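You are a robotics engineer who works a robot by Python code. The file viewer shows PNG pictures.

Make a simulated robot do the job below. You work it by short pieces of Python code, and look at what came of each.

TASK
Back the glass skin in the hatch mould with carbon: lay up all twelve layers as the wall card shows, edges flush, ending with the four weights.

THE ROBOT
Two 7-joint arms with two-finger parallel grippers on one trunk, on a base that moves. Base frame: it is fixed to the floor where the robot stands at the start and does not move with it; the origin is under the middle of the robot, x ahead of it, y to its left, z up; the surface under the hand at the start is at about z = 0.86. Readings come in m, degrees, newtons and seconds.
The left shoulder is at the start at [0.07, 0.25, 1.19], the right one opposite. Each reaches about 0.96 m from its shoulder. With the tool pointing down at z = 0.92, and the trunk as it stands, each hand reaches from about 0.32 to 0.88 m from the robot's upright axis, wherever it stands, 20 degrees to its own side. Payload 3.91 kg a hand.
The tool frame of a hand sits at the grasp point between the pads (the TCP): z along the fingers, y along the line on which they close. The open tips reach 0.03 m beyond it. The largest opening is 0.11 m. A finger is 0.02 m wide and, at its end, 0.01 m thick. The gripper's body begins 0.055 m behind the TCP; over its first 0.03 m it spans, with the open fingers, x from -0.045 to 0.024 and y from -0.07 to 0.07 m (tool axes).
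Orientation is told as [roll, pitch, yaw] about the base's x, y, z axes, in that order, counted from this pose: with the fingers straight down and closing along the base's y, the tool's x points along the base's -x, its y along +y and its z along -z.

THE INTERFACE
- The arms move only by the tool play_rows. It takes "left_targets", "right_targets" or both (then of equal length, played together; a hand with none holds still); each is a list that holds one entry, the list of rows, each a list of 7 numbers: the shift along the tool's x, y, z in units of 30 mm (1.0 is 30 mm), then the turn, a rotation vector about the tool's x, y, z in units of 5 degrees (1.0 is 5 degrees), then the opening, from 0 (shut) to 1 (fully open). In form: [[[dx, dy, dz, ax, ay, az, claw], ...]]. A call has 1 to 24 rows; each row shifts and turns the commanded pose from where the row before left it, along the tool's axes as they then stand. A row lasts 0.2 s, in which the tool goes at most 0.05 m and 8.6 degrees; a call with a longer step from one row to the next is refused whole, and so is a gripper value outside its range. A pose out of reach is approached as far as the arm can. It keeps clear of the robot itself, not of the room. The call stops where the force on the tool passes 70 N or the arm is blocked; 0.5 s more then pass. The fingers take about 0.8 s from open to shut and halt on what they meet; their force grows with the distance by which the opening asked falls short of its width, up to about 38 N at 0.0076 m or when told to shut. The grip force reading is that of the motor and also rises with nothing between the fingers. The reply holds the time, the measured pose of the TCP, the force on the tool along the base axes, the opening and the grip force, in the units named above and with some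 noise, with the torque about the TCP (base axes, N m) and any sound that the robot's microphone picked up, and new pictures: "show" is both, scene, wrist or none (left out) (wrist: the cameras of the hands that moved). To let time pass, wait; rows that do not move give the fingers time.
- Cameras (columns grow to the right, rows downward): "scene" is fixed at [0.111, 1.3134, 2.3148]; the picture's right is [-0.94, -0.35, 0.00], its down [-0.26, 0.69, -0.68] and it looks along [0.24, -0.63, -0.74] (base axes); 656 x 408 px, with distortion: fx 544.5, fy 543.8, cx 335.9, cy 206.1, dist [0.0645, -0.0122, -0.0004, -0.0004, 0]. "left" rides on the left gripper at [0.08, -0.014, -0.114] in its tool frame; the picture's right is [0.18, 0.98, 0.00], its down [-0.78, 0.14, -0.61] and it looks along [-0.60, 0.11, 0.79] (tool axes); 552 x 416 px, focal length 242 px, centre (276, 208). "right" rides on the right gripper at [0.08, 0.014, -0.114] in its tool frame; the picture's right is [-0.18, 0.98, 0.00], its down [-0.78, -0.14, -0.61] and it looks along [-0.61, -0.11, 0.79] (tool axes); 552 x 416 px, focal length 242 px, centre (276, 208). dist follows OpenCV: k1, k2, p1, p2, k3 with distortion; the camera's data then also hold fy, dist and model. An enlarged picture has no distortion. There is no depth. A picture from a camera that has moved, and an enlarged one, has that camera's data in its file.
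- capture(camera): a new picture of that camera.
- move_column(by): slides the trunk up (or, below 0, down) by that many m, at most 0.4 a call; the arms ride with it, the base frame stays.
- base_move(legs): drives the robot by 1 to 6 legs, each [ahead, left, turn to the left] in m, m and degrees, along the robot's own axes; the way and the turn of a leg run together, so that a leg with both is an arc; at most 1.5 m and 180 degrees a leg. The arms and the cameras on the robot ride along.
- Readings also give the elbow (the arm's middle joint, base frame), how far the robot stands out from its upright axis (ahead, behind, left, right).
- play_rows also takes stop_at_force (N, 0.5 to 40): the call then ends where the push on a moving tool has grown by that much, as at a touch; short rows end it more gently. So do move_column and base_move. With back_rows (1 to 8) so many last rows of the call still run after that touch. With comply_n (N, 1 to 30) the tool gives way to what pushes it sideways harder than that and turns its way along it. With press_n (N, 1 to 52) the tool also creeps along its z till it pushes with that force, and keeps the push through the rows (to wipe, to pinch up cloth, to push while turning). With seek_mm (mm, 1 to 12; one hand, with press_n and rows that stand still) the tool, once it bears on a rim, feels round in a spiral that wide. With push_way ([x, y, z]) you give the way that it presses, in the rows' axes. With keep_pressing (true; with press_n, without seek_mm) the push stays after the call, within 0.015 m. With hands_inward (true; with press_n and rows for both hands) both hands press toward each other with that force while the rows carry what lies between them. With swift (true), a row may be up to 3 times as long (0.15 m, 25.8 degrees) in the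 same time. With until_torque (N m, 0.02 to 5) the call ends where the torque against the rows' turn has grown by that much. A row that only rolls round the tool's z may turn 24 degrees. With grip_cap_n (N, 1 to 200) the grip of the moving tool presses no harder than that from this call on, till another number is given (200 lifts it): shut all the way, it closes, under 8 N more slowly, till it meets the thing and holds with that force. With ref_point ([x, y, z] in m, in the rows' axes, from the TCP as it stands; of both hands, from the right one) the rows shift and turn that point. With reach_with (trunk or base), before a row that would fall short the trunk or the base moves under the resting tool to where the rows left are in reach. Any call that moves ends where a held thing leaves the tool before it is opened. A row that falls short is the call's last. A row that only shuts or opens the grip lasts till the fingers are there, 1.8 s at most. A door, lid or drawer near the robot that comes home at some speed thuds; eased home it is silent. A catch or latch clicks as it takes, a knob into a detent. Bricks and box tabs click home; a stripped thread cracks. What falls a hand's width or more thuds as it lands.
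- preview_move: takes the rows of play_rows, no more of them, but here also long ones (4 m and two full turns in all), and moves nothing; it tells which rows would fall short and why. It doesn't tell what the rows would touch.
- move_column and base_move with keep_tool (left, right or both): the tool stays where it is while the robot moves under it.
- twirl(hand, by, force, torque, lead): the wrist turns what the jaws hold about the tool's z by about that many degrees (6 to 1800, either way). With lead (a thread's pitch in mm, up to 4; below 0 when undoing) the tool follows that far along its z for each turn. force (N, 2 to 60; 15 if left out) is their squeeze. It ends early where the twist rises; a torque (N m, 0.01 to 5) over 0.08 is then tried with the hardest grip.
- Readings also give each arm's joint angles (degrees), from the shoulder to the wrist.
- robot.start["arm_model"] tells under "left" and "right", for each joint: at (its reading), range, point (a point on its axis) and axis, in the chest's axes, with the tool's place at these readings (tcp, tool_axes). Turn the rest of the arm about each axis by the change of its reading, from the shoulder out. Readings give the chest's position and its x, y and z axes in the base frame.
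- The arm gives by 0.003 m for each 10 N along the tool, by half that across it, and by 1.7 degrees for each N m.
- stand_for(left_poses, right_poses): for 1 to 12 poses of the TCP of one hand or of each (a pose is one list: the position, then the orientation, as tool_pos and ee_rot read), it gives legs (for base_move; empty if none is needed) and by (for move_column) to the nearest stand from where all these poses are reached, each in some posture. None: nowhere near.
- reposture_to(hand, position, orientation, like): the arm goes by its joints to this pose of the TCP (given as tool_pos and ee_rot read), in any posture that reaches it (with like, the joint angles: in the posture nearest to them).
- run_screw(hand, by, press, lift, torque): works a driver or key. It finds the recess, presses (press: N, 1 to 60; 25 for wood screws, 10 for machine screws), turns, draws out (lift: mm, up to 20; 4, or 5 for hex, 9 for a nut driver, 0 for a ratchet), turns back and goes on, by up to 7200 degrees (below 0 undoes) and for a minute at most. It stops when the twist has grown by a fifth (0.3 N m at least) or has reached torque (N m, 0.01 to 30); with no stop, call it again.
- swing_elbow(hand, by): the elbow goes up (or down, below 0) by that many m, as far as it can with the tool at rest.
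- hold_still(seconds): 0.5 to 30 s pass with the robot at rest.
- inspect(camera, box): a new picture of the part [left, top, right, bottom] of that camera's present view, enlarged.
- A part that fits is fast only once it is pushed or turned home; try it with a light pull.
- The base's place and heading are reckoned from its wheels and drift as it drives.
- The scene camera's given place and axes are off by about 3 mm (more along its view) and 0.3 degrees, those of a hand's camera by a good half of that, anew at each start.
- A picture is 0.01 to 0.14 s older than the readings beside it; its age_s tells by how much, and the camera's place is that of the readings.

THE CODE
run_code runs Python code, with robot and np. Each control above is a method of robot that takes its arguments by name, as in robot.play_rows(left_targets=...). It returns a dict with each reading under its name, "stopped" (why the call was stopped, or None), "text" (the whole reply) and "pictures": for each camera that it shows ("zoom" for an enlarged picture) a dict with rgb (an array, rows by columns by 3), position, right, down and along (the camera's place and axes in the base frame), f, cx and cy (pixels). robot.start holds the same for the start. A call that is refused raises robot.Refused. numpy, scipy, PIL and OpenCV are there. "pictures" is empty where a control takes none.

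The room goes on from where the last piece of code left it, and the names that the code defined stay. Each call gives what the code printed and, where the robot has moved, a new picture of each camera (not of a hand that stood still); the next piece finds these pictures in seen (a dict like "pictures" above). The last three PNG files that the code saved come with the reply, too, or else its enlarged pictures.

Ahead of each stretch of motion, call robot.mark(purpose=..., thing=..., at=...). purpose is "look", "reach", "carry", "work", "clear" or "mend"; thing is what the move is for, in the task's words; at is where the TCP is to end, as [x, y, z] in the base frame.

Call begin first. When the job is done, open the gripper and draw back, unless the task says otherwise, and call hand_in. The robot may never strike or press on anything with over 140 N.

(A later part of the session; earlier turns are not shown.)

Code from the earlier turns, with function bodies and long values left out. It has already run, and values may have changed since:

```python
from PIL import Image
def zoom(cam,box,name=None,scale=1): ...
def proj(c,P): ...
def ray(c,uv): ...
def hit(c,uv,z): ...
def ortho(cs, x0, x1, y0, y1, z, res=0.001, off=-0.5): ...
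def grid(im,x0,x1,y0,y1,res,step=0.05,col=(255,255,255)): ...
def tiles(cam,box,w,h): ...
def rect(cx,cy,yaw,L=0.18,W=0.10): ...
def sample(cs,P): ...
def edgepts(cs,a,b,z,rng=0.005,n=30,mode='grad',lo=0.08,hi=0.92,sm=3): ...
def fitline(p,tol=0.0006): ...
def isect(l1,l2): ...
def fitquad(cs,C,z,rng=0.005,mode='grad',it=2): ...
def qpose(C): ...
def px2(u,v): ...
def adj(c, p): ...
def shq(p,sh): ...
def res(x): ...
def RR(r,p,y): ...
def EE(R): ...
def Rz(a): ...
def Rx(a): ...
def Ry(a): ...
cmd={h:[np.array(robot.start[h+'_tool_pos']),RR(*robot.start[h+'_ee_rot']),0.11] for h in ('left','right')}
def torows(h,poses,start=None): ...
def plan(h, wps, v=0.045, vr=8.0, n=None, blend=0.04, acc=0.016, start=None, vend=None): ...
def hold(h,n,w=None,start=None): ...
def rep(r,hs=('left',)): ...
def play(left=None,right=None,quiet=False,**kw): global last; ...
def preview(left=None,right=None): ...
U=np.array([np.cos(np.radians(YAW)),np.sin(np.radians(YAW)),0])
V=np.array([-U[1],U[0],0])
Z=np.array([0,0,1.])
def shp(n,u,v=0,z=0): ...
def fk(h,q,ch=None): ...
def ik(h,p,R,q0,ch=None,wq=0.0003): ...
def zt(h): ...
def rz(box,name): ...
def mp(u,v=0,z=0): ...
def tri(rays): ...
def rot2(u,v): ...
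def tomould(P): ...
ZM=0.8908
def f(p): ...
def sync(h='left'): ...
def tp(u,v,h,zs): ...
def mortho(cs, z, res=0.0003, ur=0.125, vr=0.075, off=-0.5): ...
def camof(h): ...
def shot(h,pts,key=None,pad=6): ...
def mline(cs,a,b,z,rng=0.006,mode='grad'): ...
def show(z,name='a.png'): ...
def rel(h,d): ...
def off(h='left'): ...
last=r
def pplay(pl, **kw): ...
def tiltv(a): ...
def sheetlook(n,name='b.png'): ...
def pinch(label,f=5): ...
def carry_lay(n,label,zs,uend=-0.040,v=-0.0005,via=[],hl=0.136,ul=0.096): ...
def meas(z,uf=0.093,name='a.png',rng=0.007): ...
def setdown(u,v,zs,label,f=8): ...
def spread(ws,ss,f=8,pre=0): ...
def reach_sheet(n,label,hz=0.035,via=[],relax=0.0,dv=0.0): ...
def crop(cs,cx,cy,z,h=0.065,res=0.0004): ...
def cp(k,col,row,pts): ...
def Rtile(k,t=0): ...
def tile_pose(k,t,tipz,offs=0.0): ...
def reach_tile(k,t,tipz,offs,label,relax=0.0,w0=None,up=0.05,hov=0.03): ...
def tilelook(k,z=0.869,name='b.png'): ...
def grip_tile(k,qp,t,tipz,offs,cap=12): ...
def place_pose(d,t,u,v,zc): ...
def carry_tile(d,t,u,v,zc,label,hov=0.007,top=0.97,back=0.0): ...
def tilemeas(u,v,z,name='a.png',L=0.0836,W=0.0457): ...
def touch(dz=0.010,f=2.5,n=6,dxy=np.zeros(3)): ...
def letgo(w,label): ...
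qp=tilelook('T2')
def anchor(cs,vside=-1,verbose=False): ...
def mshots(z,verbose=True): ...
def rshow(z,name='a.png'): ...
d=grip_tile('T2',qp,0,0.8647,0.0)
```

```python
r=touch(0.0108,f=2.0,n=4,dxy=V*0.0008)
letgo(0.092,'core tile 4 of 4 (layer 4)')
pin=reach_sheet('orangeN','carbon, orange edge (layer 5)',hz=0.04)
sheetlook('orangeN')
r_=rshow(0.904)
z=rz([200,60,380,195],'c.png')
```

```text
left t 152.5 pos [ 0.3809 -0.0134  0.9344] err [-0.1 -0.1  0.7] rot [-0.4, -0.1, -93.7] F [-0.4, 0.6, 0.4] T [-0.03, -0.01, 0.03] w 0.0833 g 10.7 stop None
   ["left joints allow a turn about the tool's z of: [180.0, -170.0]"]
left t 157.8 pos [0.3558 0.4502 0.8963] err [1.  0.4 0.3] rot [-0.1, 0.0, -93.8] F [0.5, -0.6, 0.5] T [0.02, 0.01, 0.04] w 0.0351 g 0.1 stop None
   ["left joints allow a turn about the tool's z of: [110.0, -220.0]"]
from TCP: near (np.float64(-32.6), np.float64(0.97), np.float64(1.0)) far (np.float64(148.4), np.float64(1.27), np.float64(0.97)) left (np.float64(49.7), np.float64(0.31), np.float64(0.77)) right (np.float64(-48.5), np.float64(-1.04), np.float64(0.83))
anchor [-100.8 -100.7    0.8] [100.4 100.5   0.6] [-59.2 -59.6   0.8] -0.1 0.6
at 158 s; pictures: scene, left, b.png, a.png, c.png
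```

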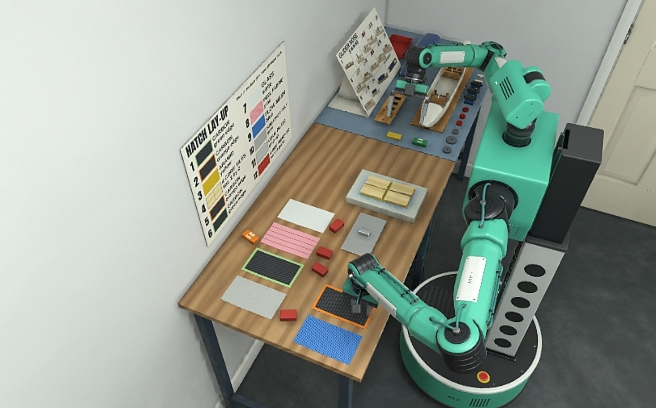

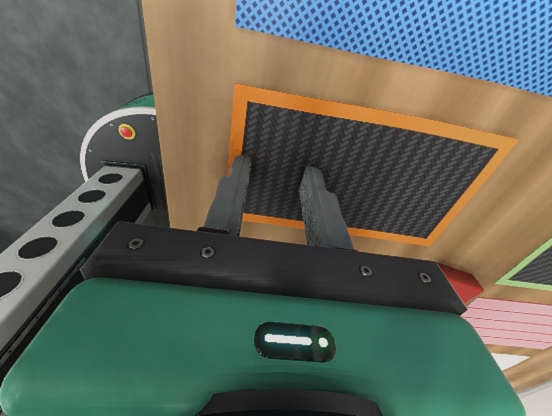

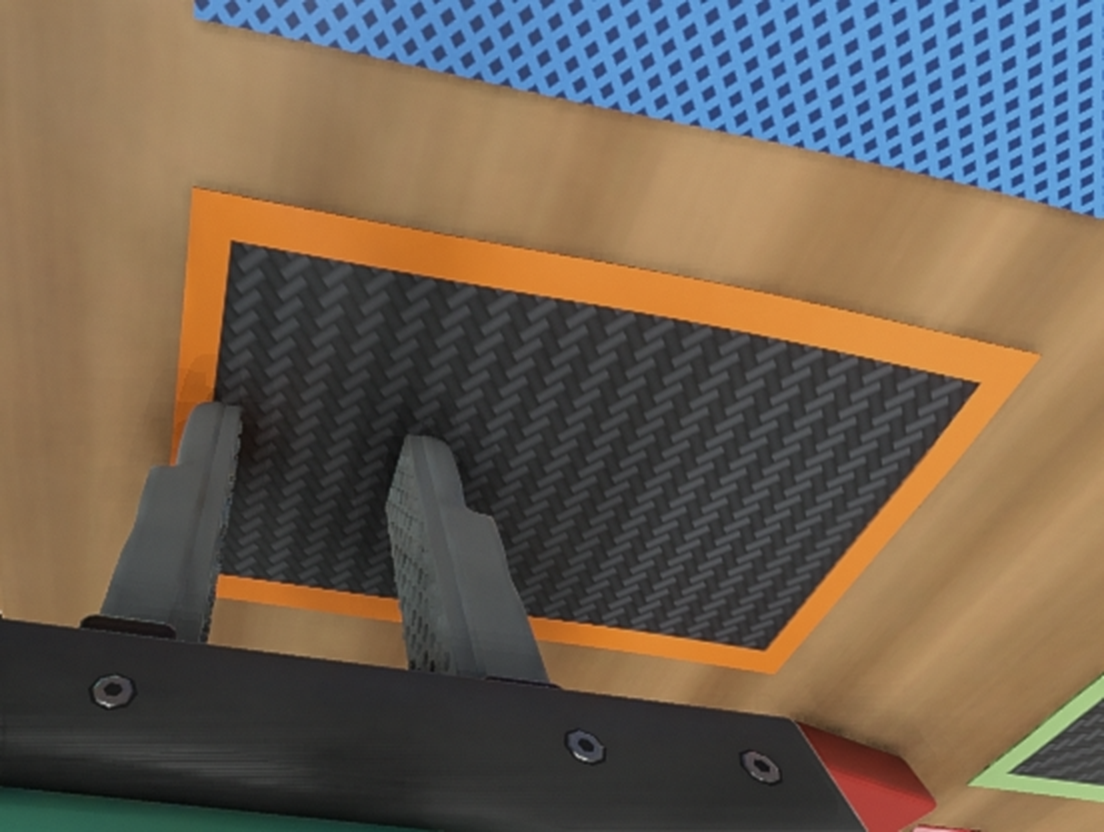

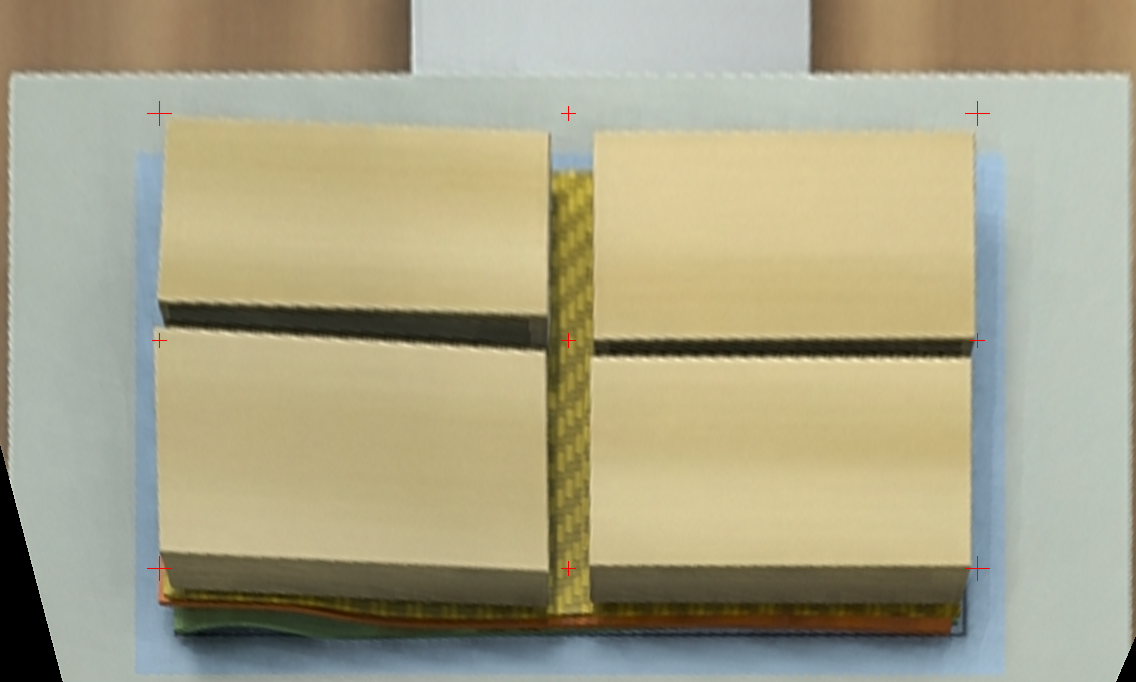

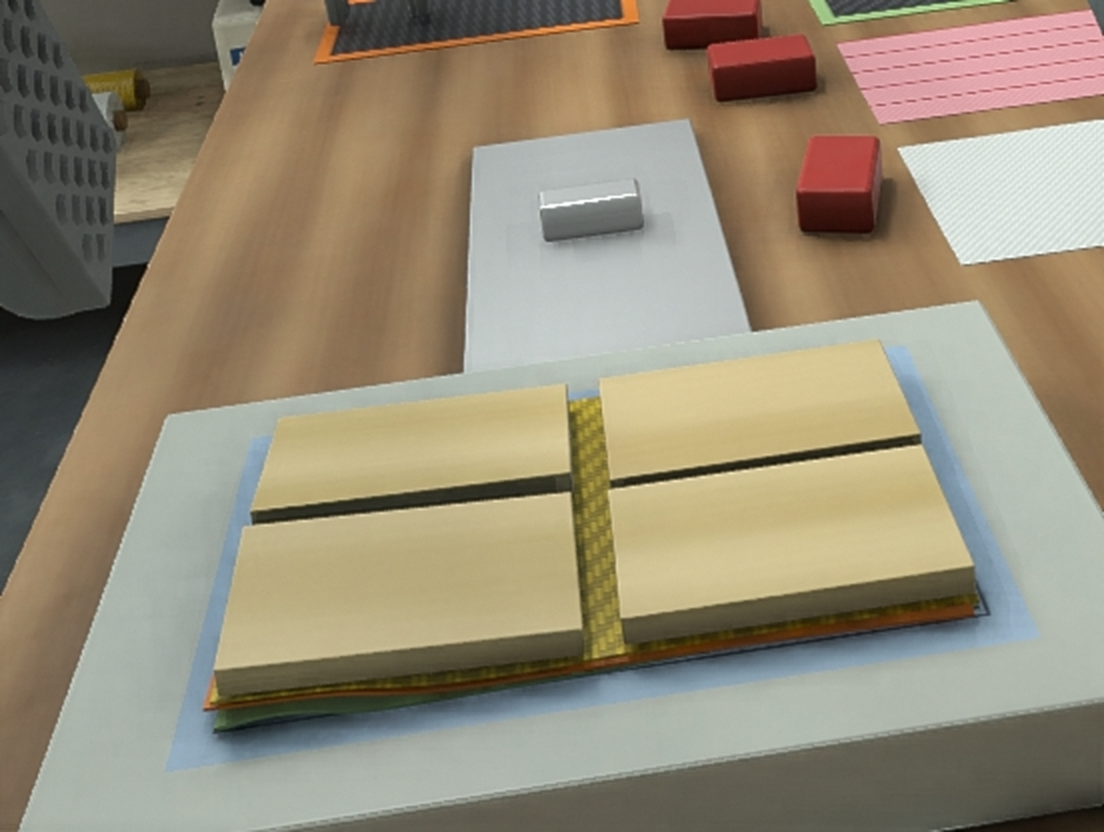

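```python
def pinch(label,f=5):
    p,R,w=cmd['left'];p=p.copy()
    robot.mark(purpose='work',thing=label+': pinch up',at=p.tolist())
    pl=[(p,R,w)]*4+[(p+U*1e-4*(i%2),R,x) for i,x in enumerate(np.r_[np.linspace(w,0,5)[1:],0,0])]
    r=pplay(pl,press_n=f,grip_cap_n=200)
    p=cmd['left'][0].copy()
    pl=[(p+Z*dz,R,0.0) for dz in (0.0007,0.0014,0.0022,0.004,0.009,0.015)]
    r=play(left=pl)
    return r
r=pinch('carbon, orange edge (layer 5)')
z=zoom('left',[170,60,540,260],'c.png',2)
if r['left_width']>0.0012 and r['left_grasp_force']>20:
    r=carry_lay('orangeN','carbon, orange edge (layer 5)',0.9045,uend=-0.041,v=-0.0005,ul=0.096)
    meas(0.9052,0.093,rng=0.005)
    z=rz([200,60,380,195],'b.png')
```

```text
left t 160.7 pos [0.3569 0.4505 0.8921] err [ 2.   0.7 -3.9] rot [0.1, 0.1, -93.9] F [0.1, 0.1, 4.6] T [0.01, -0.01, 0.01] w 0.0025 g 38.0 stop None
   ["left joints allow a turn about the tool's z of: [110.0, -220.0]"]
left t 162.2 pos [0.3554 0.4522 0.9049] err [ 0.5  2.4 -0.8] rot [0.0, 0.0, -93.9] F [-0.2, 0.2, 0.5] T [0.0, -0.01, 0.03] w 0.0025 g 38.0 stop None
   ["left joints allow a turn about the tool's z of: [110.0, -220.0]"]
left t 172.4 pos [ 0.3849 -0.039   0.9487] err [-0.5  0.9  1.2] rot [-0.2, -0.1, -93.8] F [0.3, 0.5, -0.8] T [-0.01, -0.01, 0.02] w 0.0025 g 38.0 stop None
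   ["left joints allow a turn about the tool's z of: [180.0, -160.0]"]
anchor [-99.1 -99.3   1. ] [96.8 98.2  0.9] [59.8 60.1  0.7] 0.8 -0.0
anchor [-100.4 -100.5    0.9] [96.5 98.1  1. ] [-58.4 -58.1   1. ] -0.5 1.8
TCP [-0.0416  0.0003  0.9487]
far [90.9 92.6  1. ] left [52.1 50.5  1. ] right [-47.6 -48.    1. ]
far [92.7 94.   1. ] left [50.1 48.5  1. ] right [-51.1 -50.5   0.9]
at 172 s; pictures: scene, left, c.png, a.png, b.png
```

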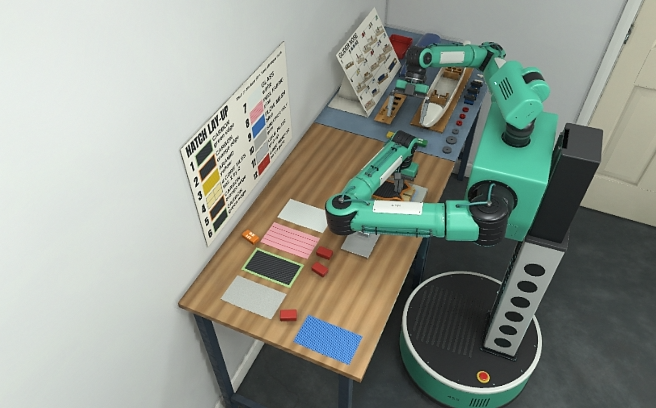

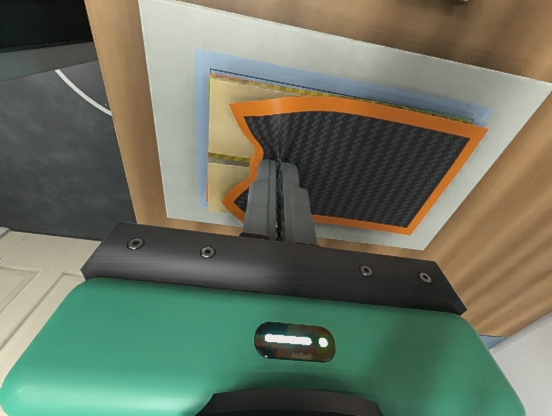

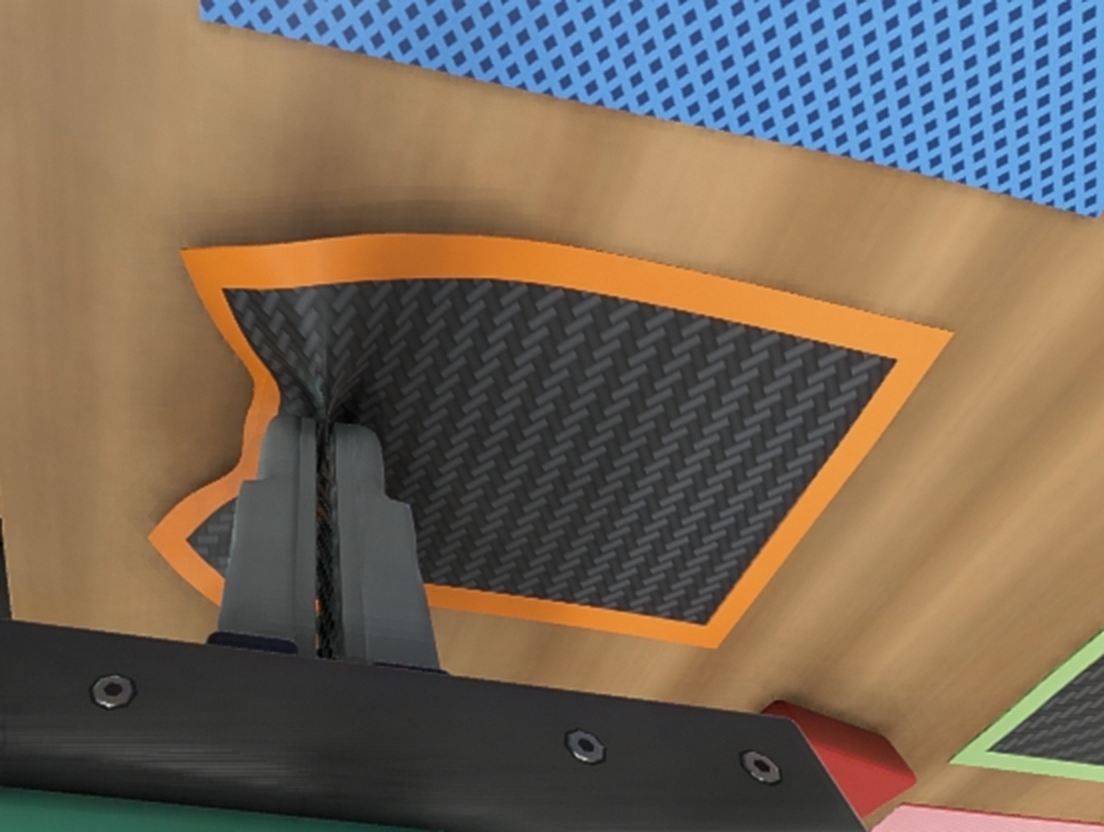

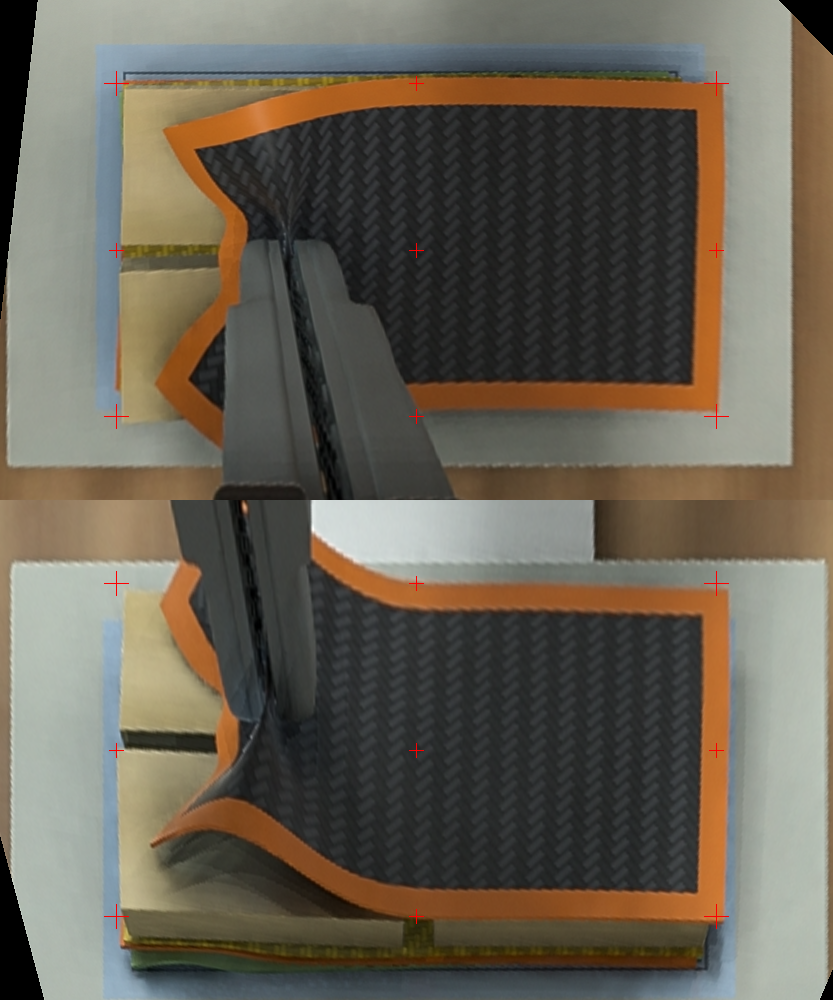

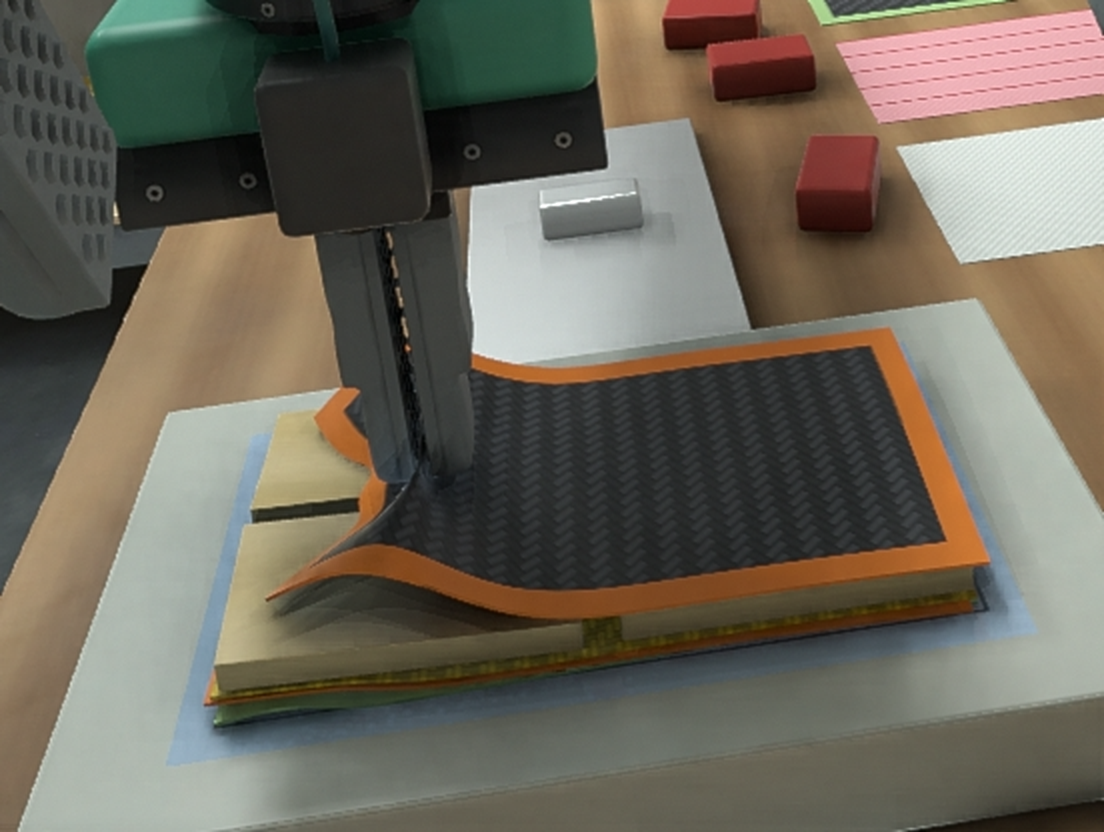

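```python
setdown(-0.0487,0.0,0.9045,'carbon, orange edge (layer 5)')
r=spread([0.007,0.011,0.015,0.019,0.023,0.027,0.0308],[0.001,0.003,0.005,0.007,0.009,0.011,0.0125],pre=4)
meas(0.9045,0.090,'a.png',0.004)
z=rz([200,60,380,195],'b.png')
z=rz([290,75,370,155],'c.png')
```

```text
left t 173.5 pos [ 0.3775 -0.0392  0.9378] err [-0.8  0.5  0.3] rot [-0.2, -0.1, -93.8] F [-0.8, -0.2, -0.2] T [-0.03, 0.01, -0.02] w 0.0025 g 38.0 stop None
   ["left joints allow a turn about the tool's z of: [180.0, -160.0]"]
left t 176.2 pos [ 0.367  -0.0385  0.9342] err [ 1.1  0.5 -3.3] rot [0.1, 0.0, -93.7] F [1.8, -1.1, 7.2] T [-0.01, -0.12, -0.02] w 0.0309 g 0.0 stop None
   ["left joints allow a turn about the tool's z of: [180.0, -160.0]"]
TCP [-0.0595 -0.0002  0.9342]
anchor [ -99.8 -100.1    0.8] [97.8 98.9  0.9] [59.8 60.   0.9] -0.8 -0.1
anchor [-100.5 -100.6    0.8] [ 99.8 100.1   1. ] [-58.5 -58.2   1. ] -0.3 1.6
TCP [-0.0595 -0.0002  0.9342]
far [91.6 92.9  1. ] left [51.1 50.5  1. ] right [-49.6 -49.    1. ]
far [90.7 91.2  1. ] left [52.1 49.9  1. ] right [-50.3 -49.4   0.9]
at 176 s; pictures: scene, left, a.png, b.png, c.png
```

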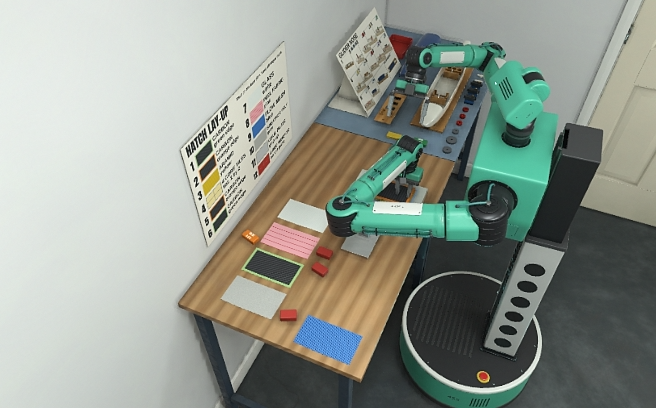

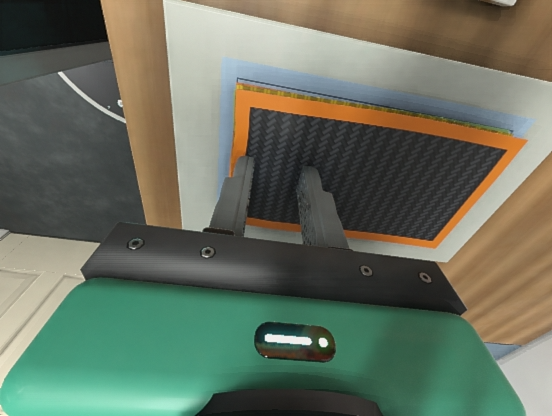

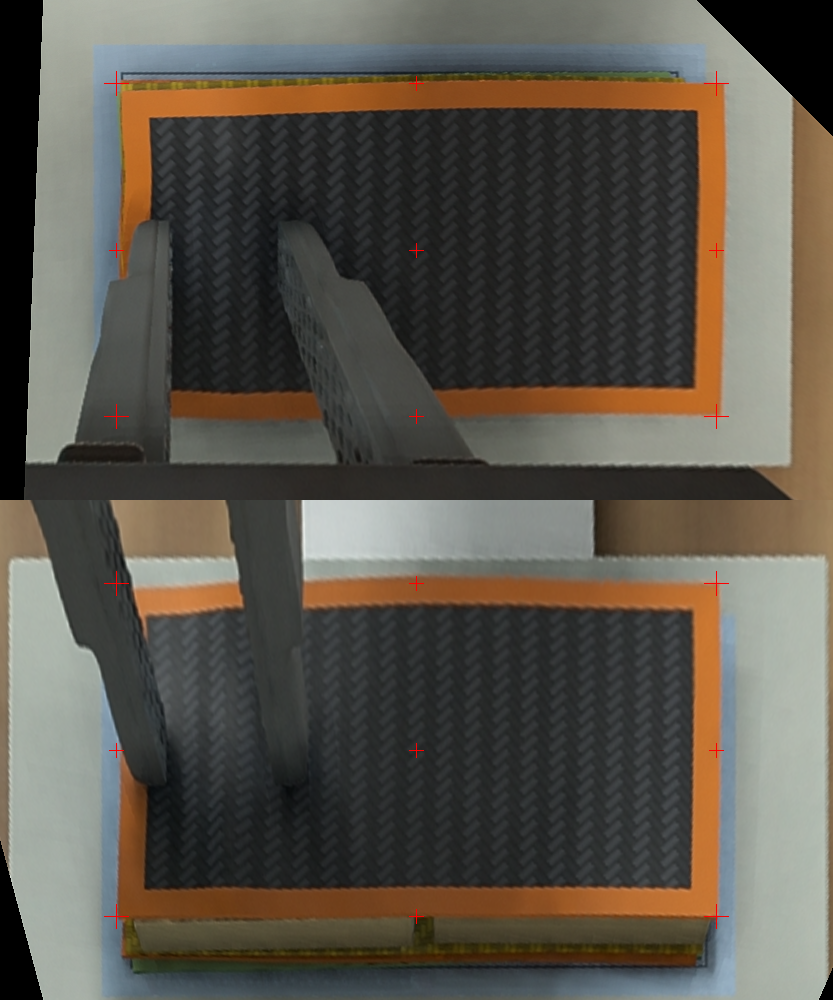

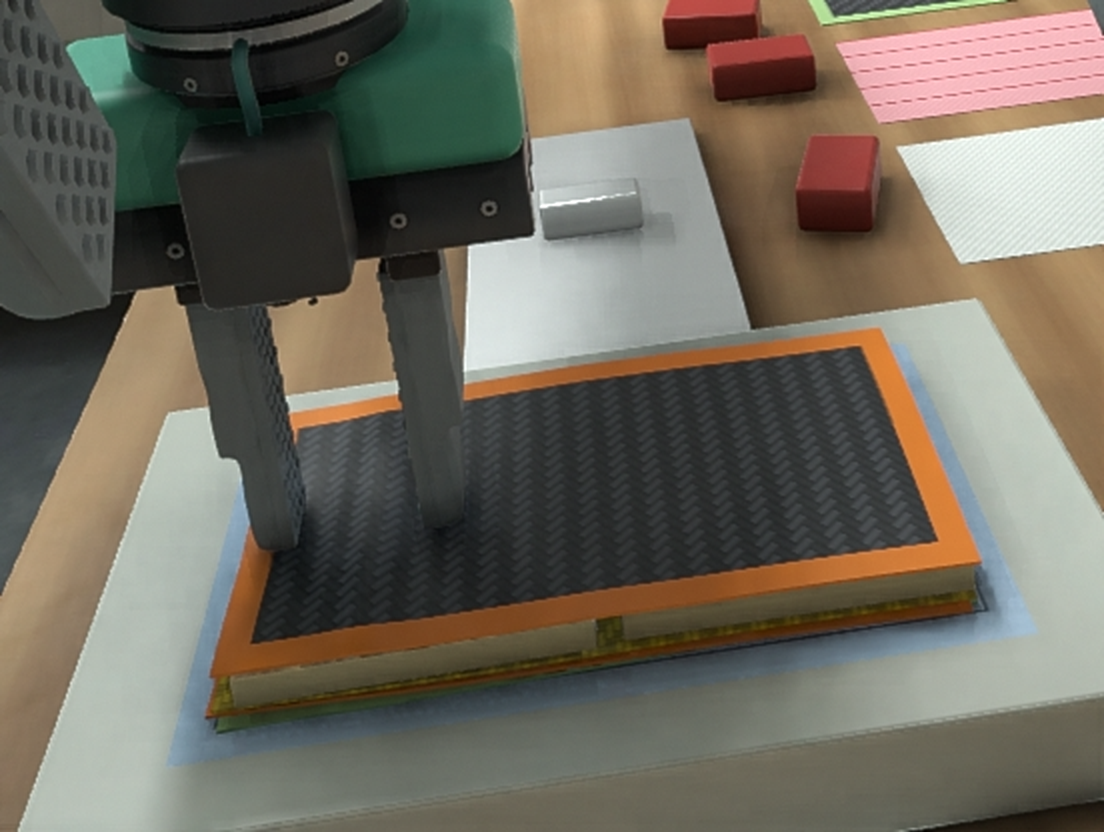

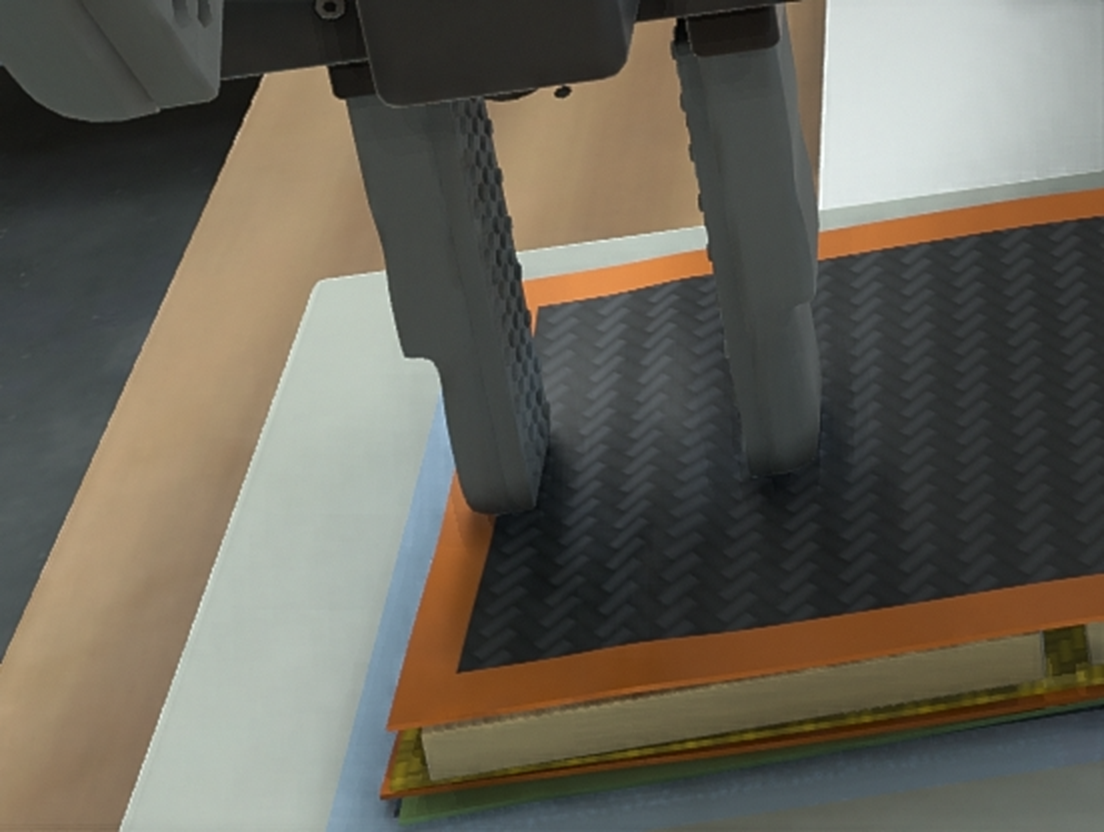

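```python
pin=reach_sheet('greenF','carbon, green edge (layer 6)',hz=0.04)
sheetlook('greenF')
r_=rshow(0.9045)
z=rz([200,60,380,195],'c.png')
```

```text
left t 181.5 pos [0.6286 0.3956 0.8923] err [ 2.3  1.6 -3.7] rot [0.0, 0.0, -93.7] F [-0.9, 1.1, 1.4] T [-0.01, 0.0, 0.0] w 0.0309 g 0.0 stop None
   ["left joints allow a turn about the tool's z of: [110.0, -230.0]"]
from TCP: near (np.float64(-32.6), np.float64(1.0), np.float64(1.0)) far (np.float64(148.1), np.float64(1.01), np.float64(1.0)) left (np.float64(49.2), np.float64(0.5), np.float64(0.77)) right (np.float64(-49.4), np.float64(-0.65), np.float64(0.87))
anchor [-98.6 -98.6   0.7] [101.2 101.1   0.7] [-59.9 -59.9   0.6] 1.3 0.1
at 181 s; pictures: scene, left, b.png, a.png, c.png
```

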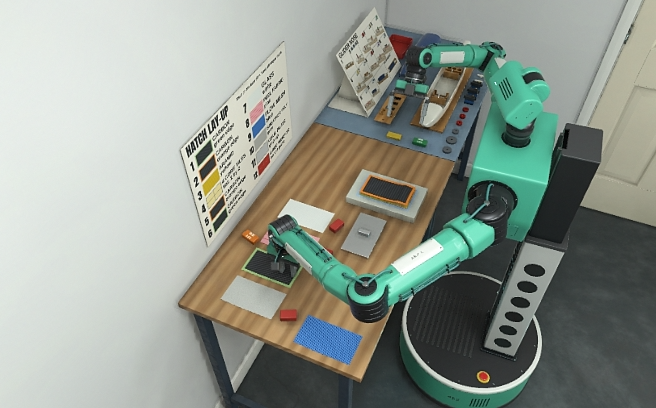

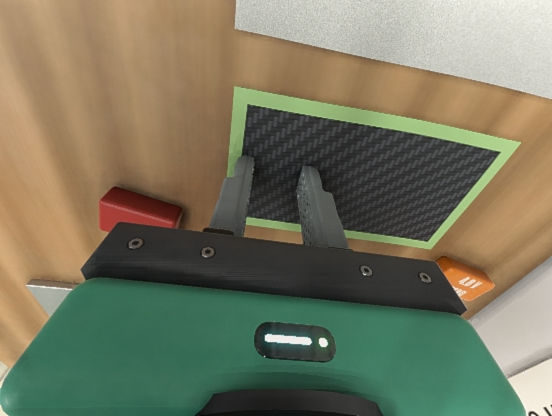

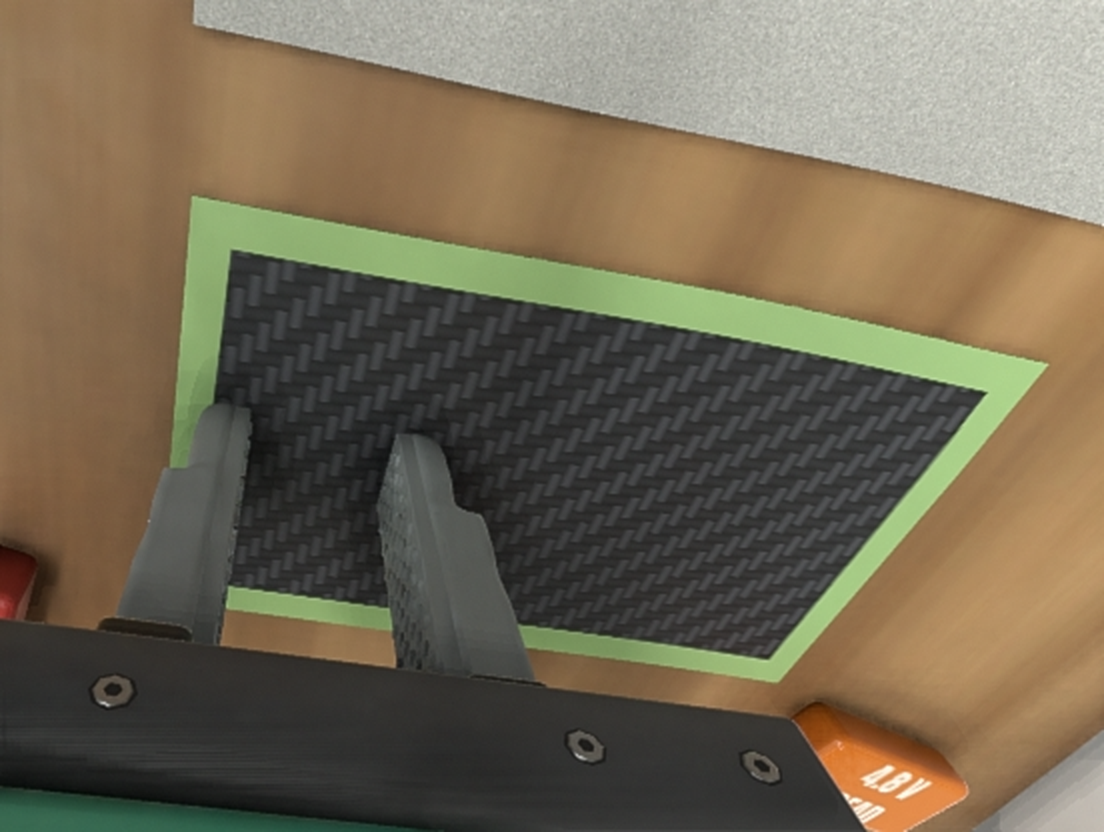

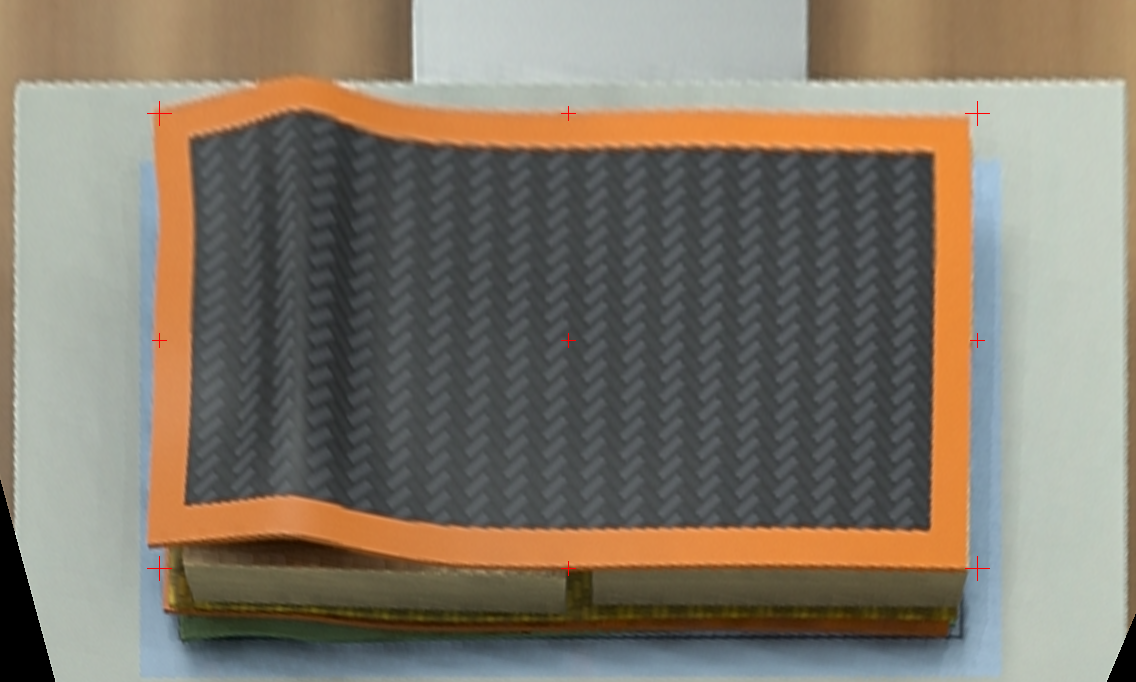

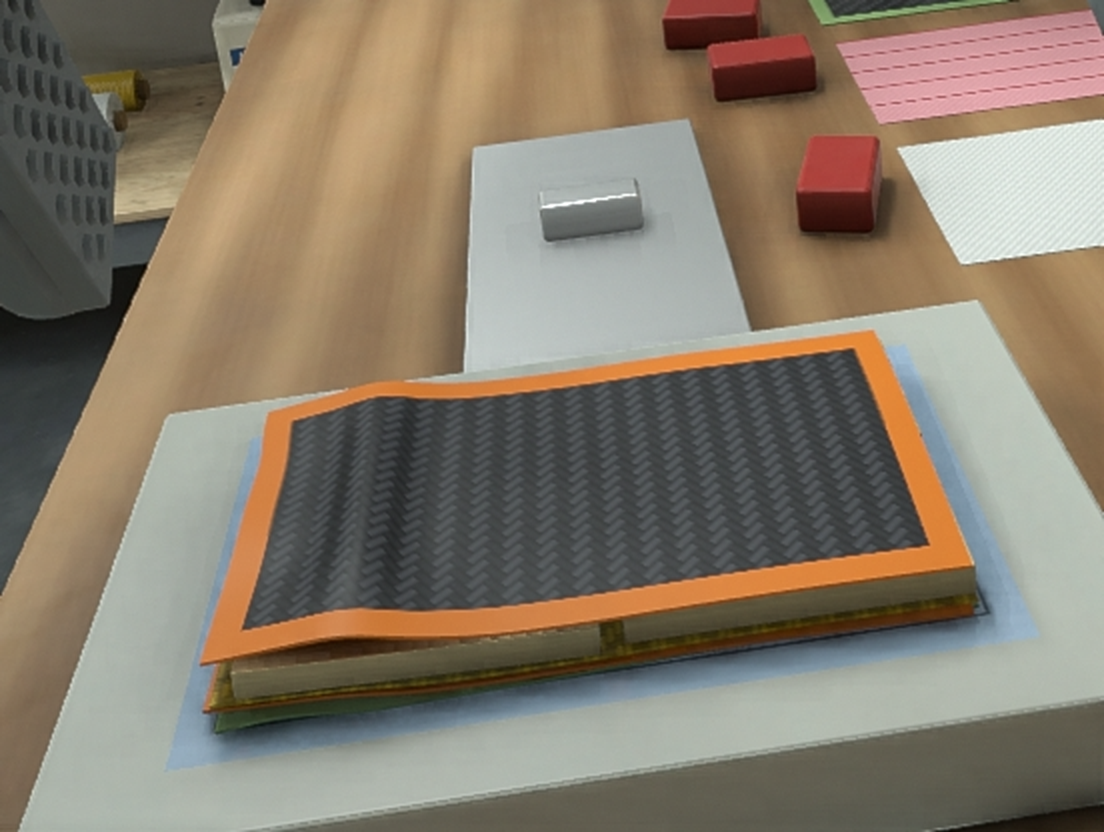

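```python
def pplay(pl,**kw):
    r=play(left=pl,**kw)
    k=0.00045 if kw.get('press_n',0)>=6 else 0.0003
    p=pl[-1][0].copy();p[2]=r['left_tool_pos'][2]-k*max(0,r['left_ft_force'][2]);cmd['left'][0]=p
    return r
r=pinch('carbon, green edge (layer 6)')
z=zoom('left',[170,60,540,260],'c.png',2)
if r['left_width']>0.0012 and r['left_grasp_force']>20:
    r=carry_lay('greenF','carbon, green edge (layer 6)',0.9058,uend=-0.041,v=-0.0005,ul=0.096)
    meas(0.9060,0.093,rng=0.005)
    z=rz([200,60,380,195],'b.png')
```

```text
left t 183.7 pos [0.6266 0.3947 0.8922] err [ 0.2  0.7 -3.8] rot [0.1, 0.0, -93.7] F [1.0, -0.5, 4.2] T [0.04, -0.05, -0.01] w 0.0026 g 37.9 stop None
   ["left joints allow a turn about the tool's z of: [110.0, -230.0]"]
left t 185.4 pos [0.6264 0.394  0.9034] err [-0.   0.  -2.5] rot [0.1, 0.0, -93.7] F [-0.8, -0.1, -0.4] T [0.0, -0.02, -0.01] w 0.0026 g 38.5 stop None
   ["left joints allow a turn about the tool's z of: [110.0, -230.0]"]
left t 194.4 pos [ 0.3842 -0.036   0.9473] err [-1.2  3.9 -1.5] rot [-0.3, -0.1, -93.7] F [0.8, 0.0, 0.0] T [0.02, 0.03, -0.01] w 0.0026 g 38.2 stop None
   ["left joints allow a turn about the tool's z of: [180.0, -160.0]"]
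anchor [-100.8 -100.1    0.8] [96.6 97.   0.9] [59.7 60.   0.7] -1.8 -0.1
anchor [-103.2 -102.1    0.8] [96.6 98.4  1. ] [-58.  -57.8   1. ] -2.7 2.1
TCP [-0.0425  0.0033  0.9473]
far [91.9 93.5  1. ] left [52.9 51.1  1. ] right [-47.4 -48.2   1. ]
far [94.7 96.5  0.7] left [54.4 54.   0.7] right [-49.  -49.1   1. ]
at 194 s; pictures: scene, left, c.png, a.png, b.png
```

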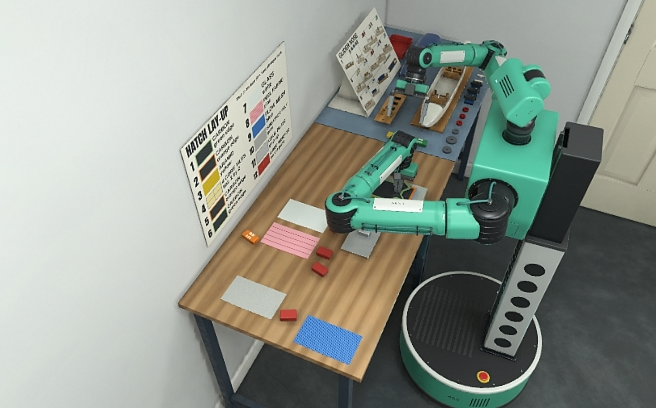

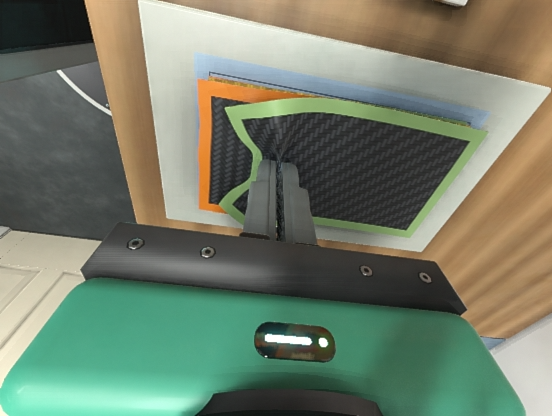

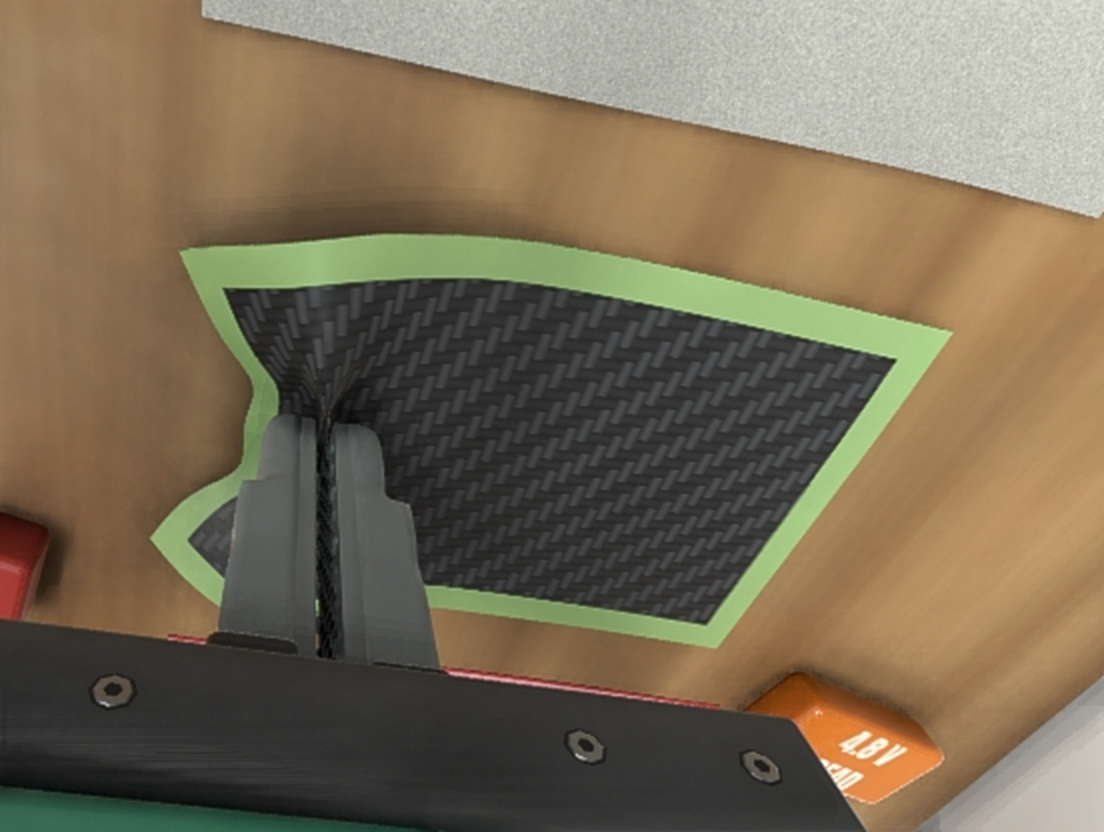

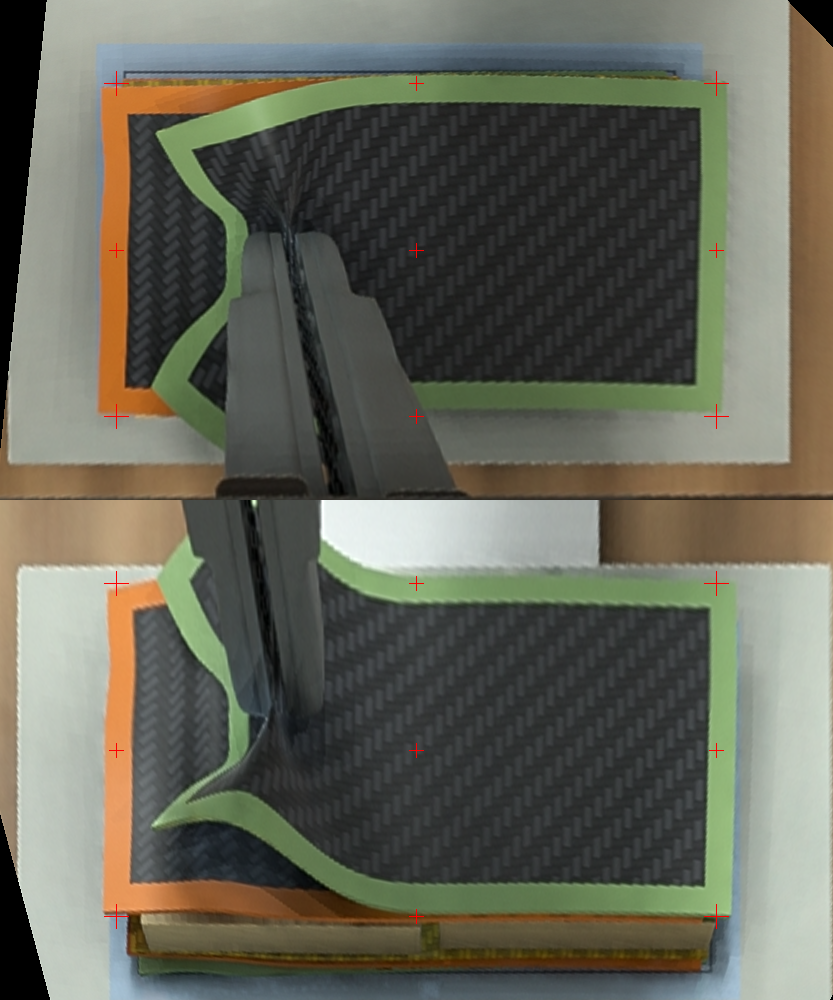

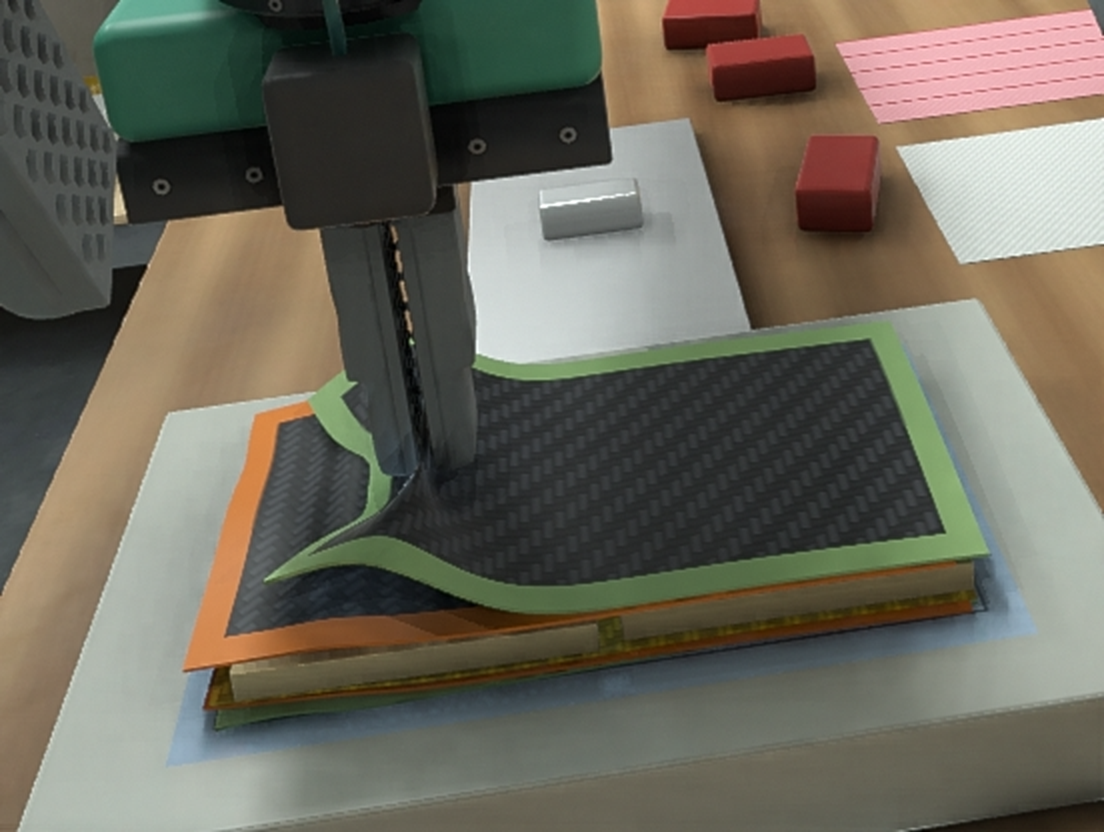

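```python
def anchor(cs,vside=-1,verbose=False):
    z=0.8905
    es=[mline(cs,(s*0.13,-0.06),(s*0.13,0.06),z,0.005) for s in (-1,1)]
    e3=mline(cs,(-0.09,0.06*vside),(0.09,0.06*vside),ZM,0.004)
    du=[(e[0]+e[1])/2-t for e,t in zip(es,(-130,130)) if e is not None and e[2]>0.55 and abs(e[0]-e[1])<1.5]
    du=np.mean(du) if du else 0
    dv=(e3[0]+e3[1])/2-60*vside if e3 is not None and e3[2]>0.5 and abs(e3[0]-e3[1])<2 else 0
    if verbose: print('anchor',es,e3,round(du,1),round(dv,1))
    out=[]
    for c in cs:
        c=dict(c);c['position']=c['position']-(du*U+dv*V)/1000;out.append(c)
    return out
def mpts(z): return [mp(a,b,zz) for a in (-0.137,0.137) for b in (-0.068,0.068) for zz in (z,ZM)]
def mshots(z,verbose=True): return anchor(shot('left',mpts(z)),1,verbose),anchor(shot('right',mpts(z),'rightP'),-1,verbose)
def rshow(z,name='a.png'):
    r_=anchor(shot('right',mpts(z),'rightP'),-1,True);Image.fromarray(mortho(r_,z,res=0.00022)).save(name);return r_
l,r_=mshots(0.906)
for cs in (l,r_): print('far',mline(cs,(0.093,-0.04),(0.093,0.04),0.9055,0.004),'orange near',mline(cs,(-0.094,-0.04),(-0.094,0.04),0.906,0.004))
z=rz([290,75,370,155],'a.png')
z=rz([205,85,275,140],'b.png')
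z=zoom('left',[180,60,330,230],'c.png',2)
```

```text
anchor [array([-131.4, -131.5,    1. ]), array([126.6, 126.4,   1. ])] [59.6 59.9  1. ] -2.5 -0.2
anchor [array([-130.6, -130.6,    1. ]), array([129. , 128.6,   1. ])] [-58.  -57.6   0.9] -0.9 2.2
far [93.1 94.6  1. ] orange near [-94.6 -92.9   0.8]
far [93.3 94.5  1. ] orange near [-95.7 -94.3   0.9]
at 194 s; pictures: a.png, b.png, c.png
```

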